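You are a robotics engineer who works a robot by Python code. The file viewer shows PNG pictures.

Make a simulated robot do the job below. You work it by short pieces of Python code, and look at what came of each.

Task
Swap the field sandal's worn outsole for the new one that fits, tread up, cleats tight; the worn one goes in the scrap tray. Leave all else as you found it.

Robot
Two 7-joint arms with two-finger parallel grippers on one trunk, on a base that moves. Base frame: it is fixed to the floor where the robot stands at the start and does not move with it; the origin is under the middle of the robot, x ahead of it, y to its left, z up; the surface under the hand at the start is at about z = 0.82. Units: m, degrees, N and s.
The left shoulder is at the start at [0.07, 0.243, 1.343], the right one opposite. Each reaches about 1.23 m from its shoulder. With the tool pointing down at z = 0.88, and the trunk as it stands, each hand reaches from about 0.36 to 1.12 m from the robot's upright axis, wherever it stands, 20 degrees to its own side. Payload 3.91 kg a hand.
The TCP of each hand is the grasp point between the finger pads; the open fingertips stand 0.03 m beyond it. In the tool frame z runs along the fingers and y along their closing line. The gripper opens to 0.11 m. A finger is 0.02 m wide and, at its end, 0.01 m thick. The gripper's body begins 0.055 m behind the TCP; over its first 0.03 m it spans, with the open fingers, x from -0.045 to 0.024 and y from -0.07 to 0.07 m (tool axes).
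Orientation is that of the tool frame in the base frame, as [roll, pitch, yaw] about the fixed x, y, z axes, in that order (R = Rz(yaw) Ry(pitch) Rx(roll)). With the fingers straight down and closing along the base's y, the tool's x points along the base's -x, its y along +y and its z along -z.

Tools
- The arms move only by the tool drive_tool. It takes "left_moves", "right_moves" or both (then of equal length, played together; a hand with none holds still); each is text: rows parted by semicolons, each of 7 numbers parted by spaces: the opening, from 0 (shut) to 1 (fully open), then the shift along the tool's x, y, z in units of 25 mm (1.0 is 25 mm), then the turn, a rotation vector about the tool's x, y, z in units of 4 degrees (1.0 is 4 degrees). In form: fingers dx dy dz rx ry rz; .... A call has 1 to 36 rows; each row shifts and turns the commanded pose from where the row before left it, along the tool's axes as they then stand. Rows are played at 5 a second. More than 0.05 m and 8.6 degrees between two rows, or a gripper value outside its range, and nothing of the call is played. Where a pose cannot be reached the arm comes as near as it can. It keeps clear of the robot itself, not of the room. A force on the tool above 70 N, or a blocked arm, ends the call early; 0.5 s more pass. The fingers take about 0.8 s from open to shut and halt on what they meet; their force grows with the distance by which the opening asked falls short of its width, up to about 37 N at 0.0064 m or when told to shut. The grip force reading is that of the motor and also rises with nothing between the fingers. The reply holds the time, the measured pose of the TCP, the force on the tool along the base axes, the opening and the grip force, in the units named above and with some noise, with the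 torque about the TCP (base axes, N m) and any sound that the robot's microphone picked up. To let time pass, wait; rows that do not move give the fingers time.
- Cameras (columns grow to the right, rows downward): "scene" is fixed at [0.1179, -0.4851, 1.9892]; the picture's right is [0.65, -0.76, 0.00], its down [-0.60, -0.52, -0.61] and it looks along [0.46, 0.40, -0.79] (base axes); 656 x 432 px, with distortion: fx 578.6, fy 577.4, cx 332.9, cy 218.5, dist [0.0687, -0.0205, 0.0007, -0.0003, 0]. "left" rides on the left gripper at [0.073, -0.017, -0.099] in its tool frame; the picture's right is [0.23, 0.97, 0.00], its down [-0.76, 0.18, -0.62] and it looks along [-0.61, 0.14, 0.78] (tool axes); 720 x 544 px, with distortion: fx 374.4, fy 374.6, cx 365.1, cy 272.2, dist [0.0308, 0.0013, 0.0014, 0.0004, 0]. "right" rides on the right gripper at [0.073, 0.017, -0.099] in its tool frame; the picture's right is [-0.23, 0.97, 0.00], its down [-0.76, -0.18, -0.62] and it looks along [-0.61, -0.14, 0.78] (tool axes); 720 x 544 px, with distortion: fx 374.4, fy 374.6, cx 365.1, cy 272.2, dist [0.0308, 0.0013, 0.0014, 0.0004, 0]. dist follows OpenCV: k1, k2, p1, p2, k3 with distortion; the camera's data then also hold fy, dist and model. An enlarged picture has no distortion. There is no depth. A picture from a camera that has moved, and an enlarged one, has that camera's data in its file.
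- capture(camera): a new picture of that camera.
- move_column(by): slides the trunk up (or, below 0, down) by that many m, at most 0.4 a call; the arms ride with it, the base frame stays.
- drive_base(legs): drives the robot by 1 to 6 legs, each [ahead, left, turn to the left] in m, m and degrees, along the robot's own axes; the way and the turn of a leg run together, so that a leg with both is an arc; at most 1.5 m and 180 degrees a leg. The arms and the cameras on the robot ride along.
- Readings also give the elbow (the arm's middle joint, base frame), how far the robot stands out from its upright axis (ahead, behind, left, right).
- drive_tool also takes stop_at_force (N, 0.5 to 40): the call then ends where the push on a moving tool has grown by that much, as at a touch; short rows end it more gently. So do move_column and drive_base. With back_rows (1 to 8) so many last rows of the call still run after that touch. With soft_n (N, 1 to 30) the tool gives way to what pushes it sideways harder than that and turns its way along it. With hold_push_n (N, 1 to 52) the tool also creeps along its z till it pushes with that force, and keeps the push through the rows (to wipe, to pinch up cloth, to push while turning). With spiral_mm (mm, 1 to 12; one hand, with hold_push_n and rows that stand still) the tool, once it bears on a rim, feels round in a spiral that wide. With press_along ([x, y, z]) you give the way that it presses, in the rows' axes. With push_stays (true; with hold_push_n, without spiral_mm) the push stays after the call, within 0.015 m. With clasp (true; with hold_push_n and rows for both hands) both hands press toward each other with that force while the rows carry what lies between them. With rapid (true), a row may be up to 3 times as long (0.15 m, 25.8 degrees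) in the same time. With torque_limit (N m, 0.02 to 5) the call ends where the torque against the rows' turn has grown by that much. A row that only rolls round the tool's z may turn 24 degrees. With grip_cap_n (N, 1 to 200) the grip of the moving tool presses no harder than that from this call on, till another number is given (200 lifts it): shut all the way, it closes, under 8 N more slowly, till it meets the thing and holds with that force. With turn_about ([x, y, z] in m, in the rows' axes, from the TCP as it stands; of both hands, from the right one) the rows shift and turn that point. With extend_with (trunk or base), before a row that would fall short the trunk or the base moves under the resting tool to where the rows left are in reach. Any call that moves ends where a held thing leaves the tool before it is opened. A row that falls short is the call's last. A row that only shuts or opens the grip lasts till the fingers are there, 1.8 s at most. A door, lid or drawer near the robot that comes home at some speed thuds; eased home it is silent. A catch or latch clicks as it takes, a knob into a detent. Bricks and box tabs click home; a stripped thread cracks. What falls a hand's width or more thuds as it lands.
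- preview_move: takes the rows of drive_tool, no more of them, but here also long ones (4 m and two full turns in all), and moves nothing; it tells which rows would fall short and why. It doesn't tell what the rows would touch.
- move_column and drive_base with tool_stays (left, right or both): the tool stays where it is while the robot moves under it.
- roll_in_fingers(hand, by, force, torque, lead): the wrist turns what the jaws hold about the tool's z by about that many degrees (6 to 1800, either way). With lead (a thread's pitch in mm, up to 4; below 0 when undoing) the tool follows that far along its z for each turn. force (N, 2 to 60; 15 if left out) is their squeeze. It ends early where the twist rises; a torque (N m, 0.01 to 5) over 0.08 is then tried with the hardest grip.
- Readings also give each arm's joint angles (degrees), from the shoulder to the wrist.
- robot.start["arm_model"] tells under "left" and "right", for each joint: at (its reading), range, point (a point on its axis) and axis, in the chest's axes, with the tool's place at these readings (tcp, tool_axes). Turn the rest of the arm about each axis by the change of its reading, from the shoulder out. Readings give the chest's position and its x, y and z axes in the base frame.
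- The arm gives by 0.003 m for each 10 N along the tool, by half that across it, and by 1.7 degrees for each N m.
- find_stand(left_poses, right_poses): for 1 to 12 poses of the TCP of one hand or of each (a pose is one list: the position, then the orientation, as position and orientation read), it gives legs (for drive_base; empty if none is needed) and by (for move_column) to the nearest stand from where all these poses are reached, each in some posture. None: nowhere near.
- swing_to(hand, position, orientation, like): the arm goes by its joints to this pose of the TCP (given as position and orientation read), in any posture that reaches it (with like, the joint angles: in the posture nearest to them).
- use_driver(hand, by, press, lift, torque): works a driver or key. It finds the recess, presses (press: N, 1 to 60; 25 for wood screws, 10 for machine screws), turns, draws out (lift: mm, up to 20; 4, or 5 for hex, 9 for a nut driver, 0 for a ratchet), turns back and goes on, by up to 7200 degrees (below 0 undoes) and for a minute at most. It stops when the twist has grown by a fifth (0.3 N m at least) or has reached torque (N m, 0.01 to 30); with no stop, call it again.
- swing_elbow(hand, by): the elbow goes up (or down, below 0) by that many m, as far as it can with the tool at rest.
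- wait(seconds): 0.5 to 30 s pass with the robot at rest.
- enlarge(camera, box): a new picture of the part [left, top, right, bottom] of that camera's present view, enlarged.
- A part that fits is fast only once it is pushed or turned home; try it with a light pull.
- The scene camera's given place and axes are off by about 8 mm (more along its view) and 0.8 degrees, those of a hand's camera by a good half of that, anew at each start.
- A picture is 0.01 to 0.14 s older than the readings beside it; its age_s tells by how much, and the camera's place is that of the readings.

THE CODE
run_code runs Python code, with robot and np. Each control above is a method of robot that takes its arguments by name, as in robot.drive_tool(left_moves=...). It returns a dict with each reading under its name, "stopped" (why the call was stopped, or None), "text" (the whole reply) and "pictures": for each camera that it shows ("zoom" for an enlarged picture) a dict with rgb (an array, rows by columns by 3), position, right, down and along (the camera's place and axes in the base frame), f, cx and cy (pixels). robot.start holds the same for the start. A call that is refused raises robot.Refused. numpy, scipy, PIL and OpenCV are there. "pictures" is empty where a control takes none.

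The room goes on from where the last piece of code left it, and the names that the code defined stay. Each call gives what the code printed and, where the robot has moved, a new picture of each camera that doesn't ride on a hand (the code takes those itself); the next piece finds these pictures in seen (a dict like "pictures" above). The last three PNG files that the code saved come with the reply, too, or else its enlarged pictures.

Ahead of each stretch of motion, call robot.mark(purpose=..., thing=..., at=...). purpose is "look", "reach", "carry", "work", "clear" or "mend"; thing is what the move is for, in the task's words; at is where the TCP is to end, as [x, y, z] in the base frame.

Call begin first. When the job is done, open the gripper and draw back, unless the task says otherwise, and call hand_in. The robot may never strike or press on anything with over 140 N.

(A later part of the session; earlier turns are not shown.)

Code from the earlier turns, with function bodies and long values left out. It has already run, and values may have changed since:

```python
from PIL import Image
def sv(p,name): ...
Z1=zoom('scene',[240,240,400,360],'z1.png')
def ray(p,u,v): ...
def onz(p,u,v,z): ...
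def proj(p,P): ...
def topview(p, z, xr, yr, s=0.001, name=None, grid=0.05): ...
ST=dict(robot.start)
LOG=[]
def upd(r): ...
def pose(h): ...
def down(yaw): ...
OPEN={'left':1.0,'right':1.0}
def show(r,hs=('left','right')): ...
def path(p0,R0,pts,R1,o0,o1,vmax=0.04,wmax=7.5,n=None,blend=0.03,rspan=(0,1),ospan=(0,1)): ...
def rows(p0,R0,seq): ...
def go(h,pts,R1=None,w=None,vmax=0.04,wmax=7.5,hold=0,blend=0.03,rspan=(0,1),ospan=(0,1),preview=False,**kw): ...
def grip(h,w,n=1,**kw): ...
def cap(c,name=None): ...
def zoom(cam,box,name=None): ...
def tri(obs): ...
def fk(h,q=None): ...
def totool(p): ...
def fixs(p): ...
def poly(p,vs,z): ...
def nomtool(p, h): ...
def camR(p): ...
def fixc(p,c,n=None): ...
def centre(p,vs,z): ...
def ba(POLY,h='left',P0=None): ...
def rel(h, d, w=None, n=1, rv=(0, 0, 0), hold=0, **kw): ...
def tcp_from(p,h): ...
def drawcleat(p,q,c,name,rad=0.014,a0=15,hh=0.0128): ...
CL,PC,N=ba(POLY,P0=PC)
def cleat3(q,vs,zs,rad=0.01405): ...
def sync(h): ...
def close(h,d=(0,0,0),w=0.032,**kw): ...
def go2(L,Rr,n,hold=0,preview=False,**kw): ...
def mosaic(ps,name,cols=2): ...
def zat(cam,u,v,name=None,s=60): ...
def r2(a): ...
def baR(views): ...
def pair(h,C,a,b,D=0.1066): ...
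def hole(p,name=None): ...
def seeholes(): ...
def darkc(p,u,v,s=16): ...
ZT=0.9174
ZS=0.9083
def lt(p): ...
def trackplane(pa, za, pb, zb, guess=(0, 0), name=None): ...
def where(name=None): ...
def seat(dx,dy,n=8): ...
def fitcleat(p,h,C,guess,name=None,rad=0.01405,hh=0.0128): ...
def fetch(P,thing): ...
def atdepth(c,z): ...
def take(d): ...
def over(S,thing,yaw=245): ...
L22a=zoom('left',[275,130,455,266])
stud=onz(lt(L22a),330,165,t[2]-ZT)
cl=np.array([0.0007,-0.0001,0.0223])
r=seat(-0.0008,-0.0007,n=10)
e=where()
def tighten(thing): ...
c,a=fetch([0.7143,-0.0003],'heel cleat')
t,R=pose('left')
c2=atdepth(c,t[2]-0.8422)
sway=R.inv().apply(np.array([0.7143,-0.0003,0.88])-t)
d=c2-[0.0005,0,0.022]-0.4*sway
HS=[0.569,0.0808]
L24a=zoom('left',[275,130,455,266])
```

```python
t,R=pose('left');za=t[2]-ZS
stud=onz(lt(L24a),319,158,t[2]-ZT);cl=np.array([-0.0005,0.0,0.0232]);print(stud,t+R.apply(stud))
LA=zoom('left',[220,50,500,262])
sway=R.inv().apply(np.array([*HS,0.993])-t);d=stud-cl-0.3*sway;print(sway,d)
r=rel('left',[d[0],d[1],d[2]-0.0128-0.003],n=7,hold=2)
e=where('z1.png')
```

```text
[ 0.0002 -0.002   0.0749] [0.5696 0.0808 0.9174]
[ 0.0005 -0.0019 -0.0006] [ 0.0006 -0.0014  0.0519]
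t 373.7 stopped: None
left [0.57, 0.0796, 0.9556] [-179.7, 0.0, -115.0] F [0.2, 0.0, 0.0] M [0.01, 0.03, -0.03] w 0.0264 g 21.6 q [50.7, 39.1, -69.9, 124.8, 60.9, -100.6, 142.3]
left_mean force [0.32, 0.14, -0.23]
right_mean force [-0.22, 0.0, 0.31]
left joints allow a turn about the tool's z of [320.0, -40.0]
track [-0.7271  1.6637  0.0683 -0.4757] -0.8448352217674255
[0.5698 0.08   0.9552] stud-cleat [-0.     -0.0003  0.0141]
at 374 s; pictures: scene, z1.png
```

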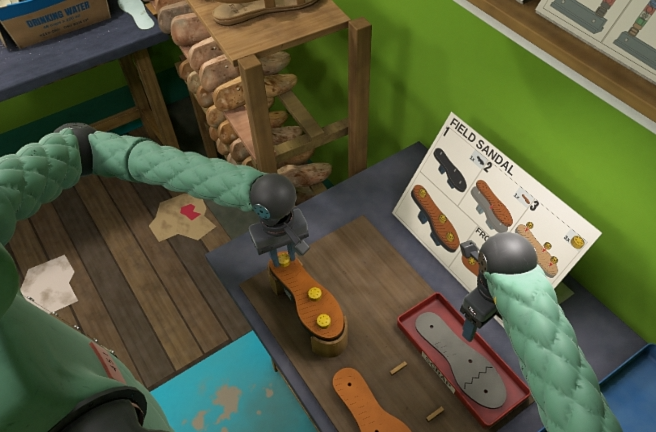

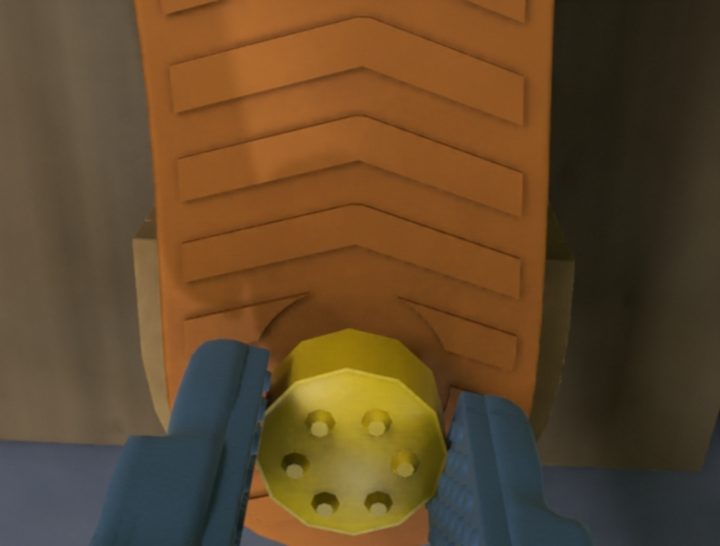

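```python
r=seat(0,-0.0002,n=10)
e=where()
assert r['stopped'] and pose('left')[0][2]<0.95 and np.linalg.norm(e[:2])<0.0015
L25a=tighten('heel cleat')
Z14s=zoom('scene',[262,250,372,345],'z2.png')
```

```text
t 376.7 stopped: stopped in row 11 (left hand): the force on the tool changed by as much as was asked; the commanded pose now lies on the row's line, as far along as the tool got
left [0.5716, 0.0778, 0.9467] [-179.7, 0.0, -115.0] F [-0.9, 0.3, 1.5] M [0.02, 0.07, -0.01] w 0.0264 g 22.3 q [50.2, 39.0, -70.2, 124.1, 60.2, -100.1, 141.8]
left joints allow a turn about the tool's z of [320.0, -40.0]
stopped in row 11 (left hand) the force on the tool changed by as much as was asked; the commanded pose now lies on the row's line, as far along as the tool got
track [-0.3664  1.7761  0.4093 -0.3338] -0.8408048152923584
[0.5717 0.0787 0.9464] stud-cleat [ 0.0004 -0.0002  0.0055]
t 428.8 stopped: the twist at the wrist rose to the torque asked for
left [0.5716, 0.0804, 0.9441] [179.5, -0.8, 105.0] F [0.3, 0.3, 1.3] M [-0.01, 0.0, -0.02] w 0.0411 g 0.1 q [48.6, 38.3, -68.7, 123.9, 58.9, -102.0, 1.1]
left_mean force [-0.35, 0.04, 0.26]
right_mean force [-0.04, 0.19, -0.26]
fingers rolled 1101.0
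strokes 9
[0.4136, 0.5514, 1.0581]
[-0.0004 -0.0003  0.022 ] -1.1 35.8 [0.5708 0.0812 0.9218]
at 429 s; pictures: scene, z3.png, z2.png
```

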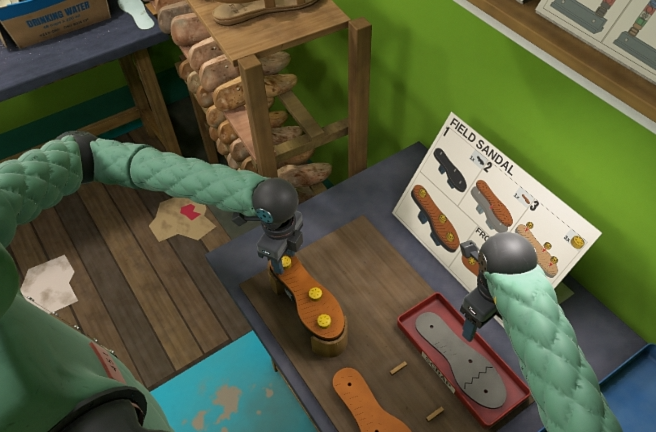

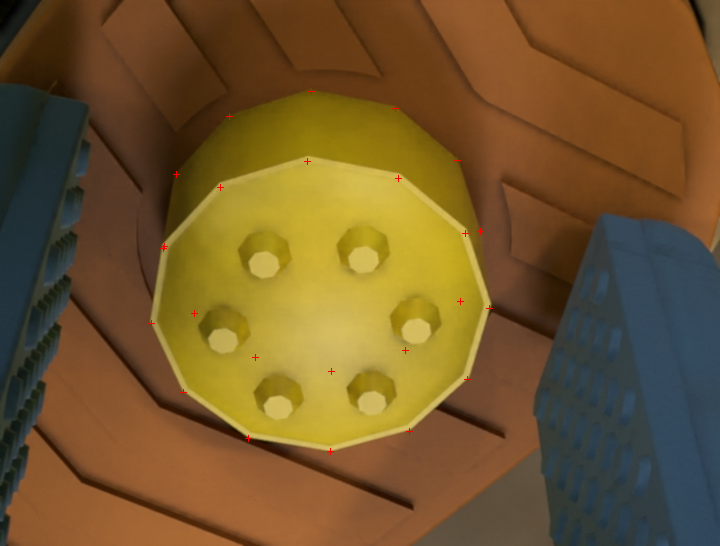

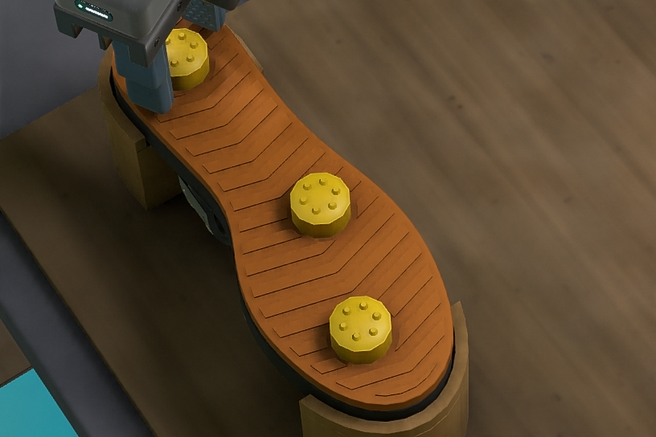

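```python
t,R=sync('left')
robot.mark(purpose='clear',thing='heel cleat',at=[0.52,0.19,1.06])
r=go('left',[[t[0],t[1],1.01],[0.52,0.19,1.06]],down(105),w=0.11,ospan=(0.15,1),blend=0.04,vmax=0.035);print(r['left_elbow'])
Zf=zoom('scene',[240,240,400,360])
Image.fromarray(np.hstack([Z1['rgb'][:,100:480],Zf['rgb'][:,100:480]]).astype(np.uint8)).resize((1520,874),Image.BICUBIC).save('z1.png')
Zg=zoom('scene',[320,280,548,432],'z2.png')
Lf=cap('left','l.png')
print([ (l['time_s'],k) for l in LOG for k in l if k not in robot.start and 'mean force' not in k and 'joints allow' not in k and 'stopped in' not in k and k not in('strokes','fingers rolled')])
```

```text
t 431.4 stopped: None
left [0.5222, 0.1893, 1.0598] [179.8, 0.3, 105.0] F [-0.9, 0.2, 0.5] M [0.01, 0.03, -0.02] w 0.1101 g 0.1 q [56.2, 54.0, -65.0, 136.9, 73.7, -101.2, 1.9]
left joints allow a turn about the tool's z of [170.0, -170.0]
[0.3671, 0.6616, 1.1663]
[(3.5, 'the left forearm leant on something, up to 21 N')]
at 431 s; pictures: scene, z1.png, z2.png, l.png
```

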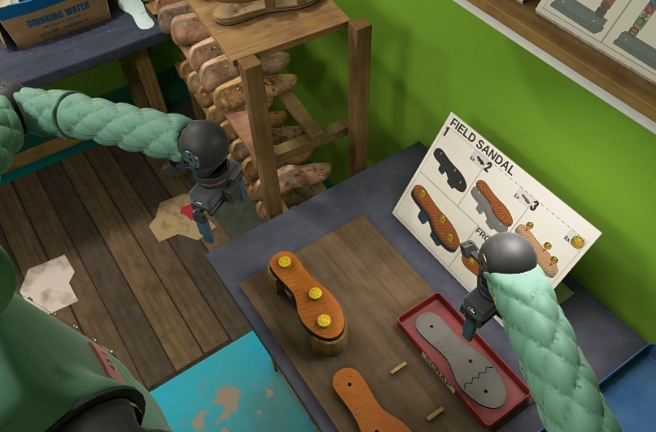

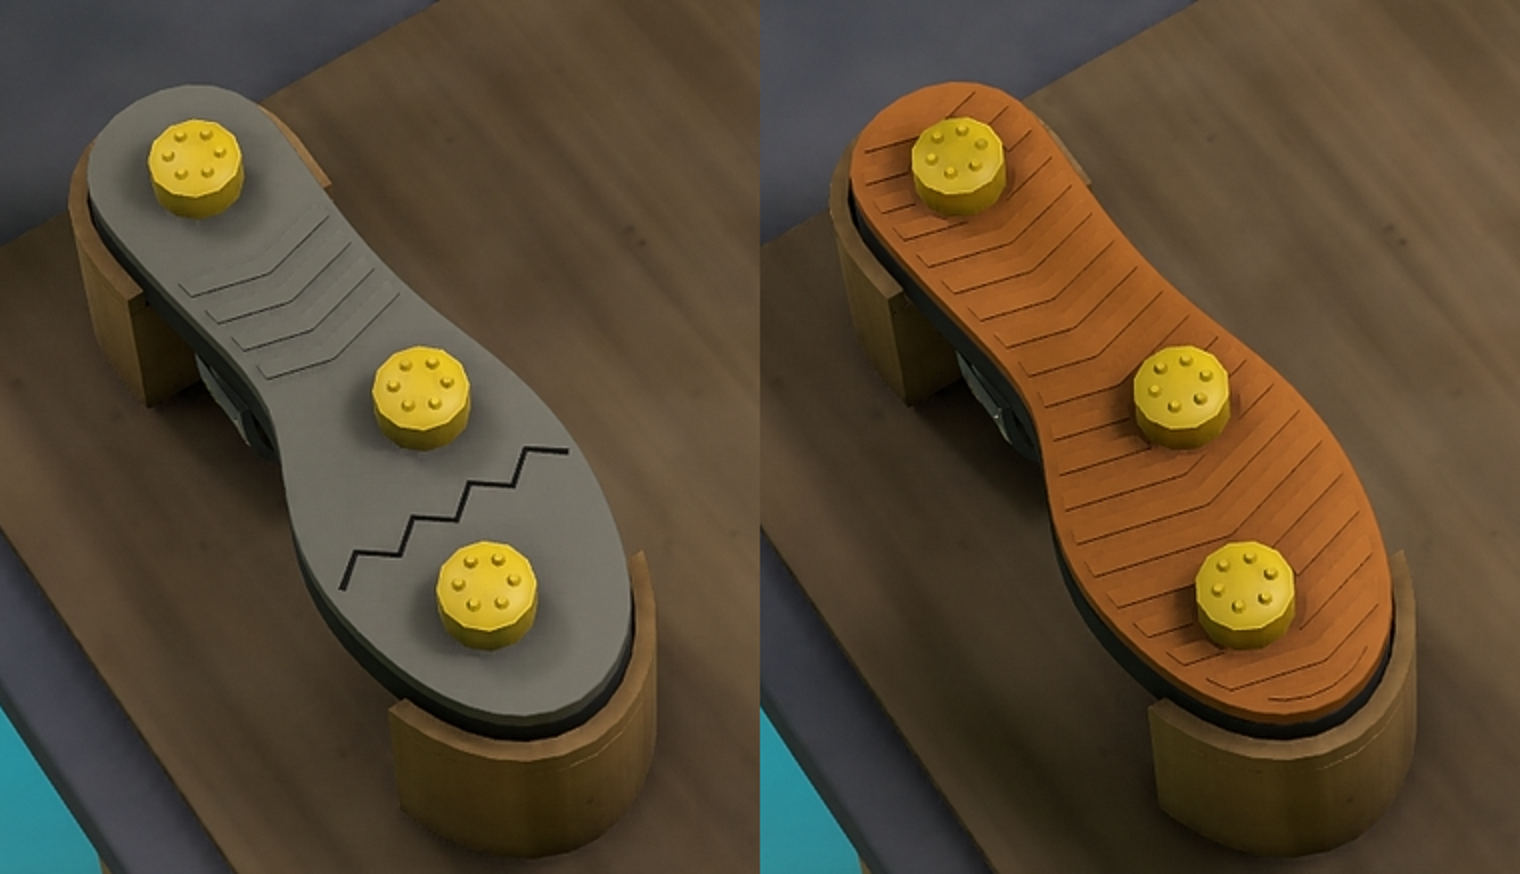

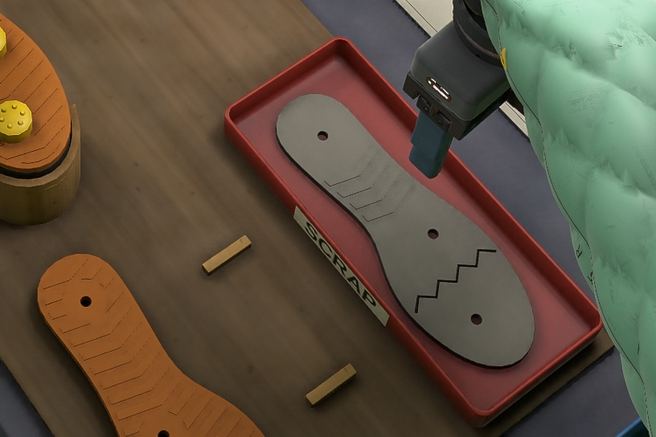

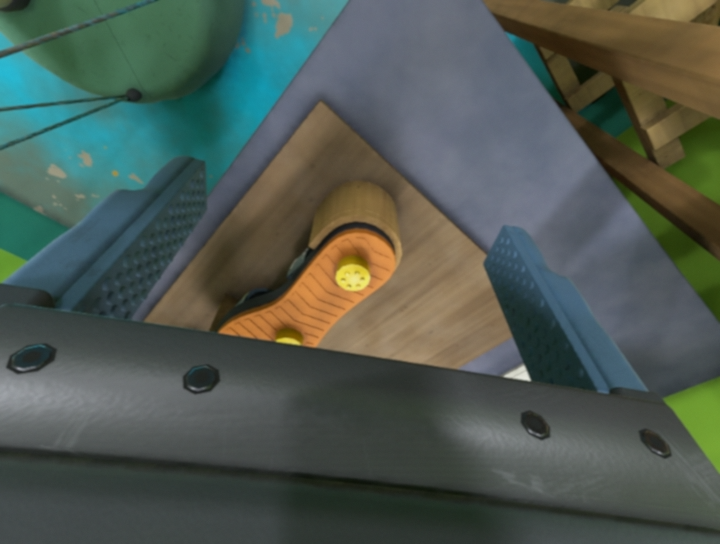

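Request:
hand_in()

```text
Handed in.
```

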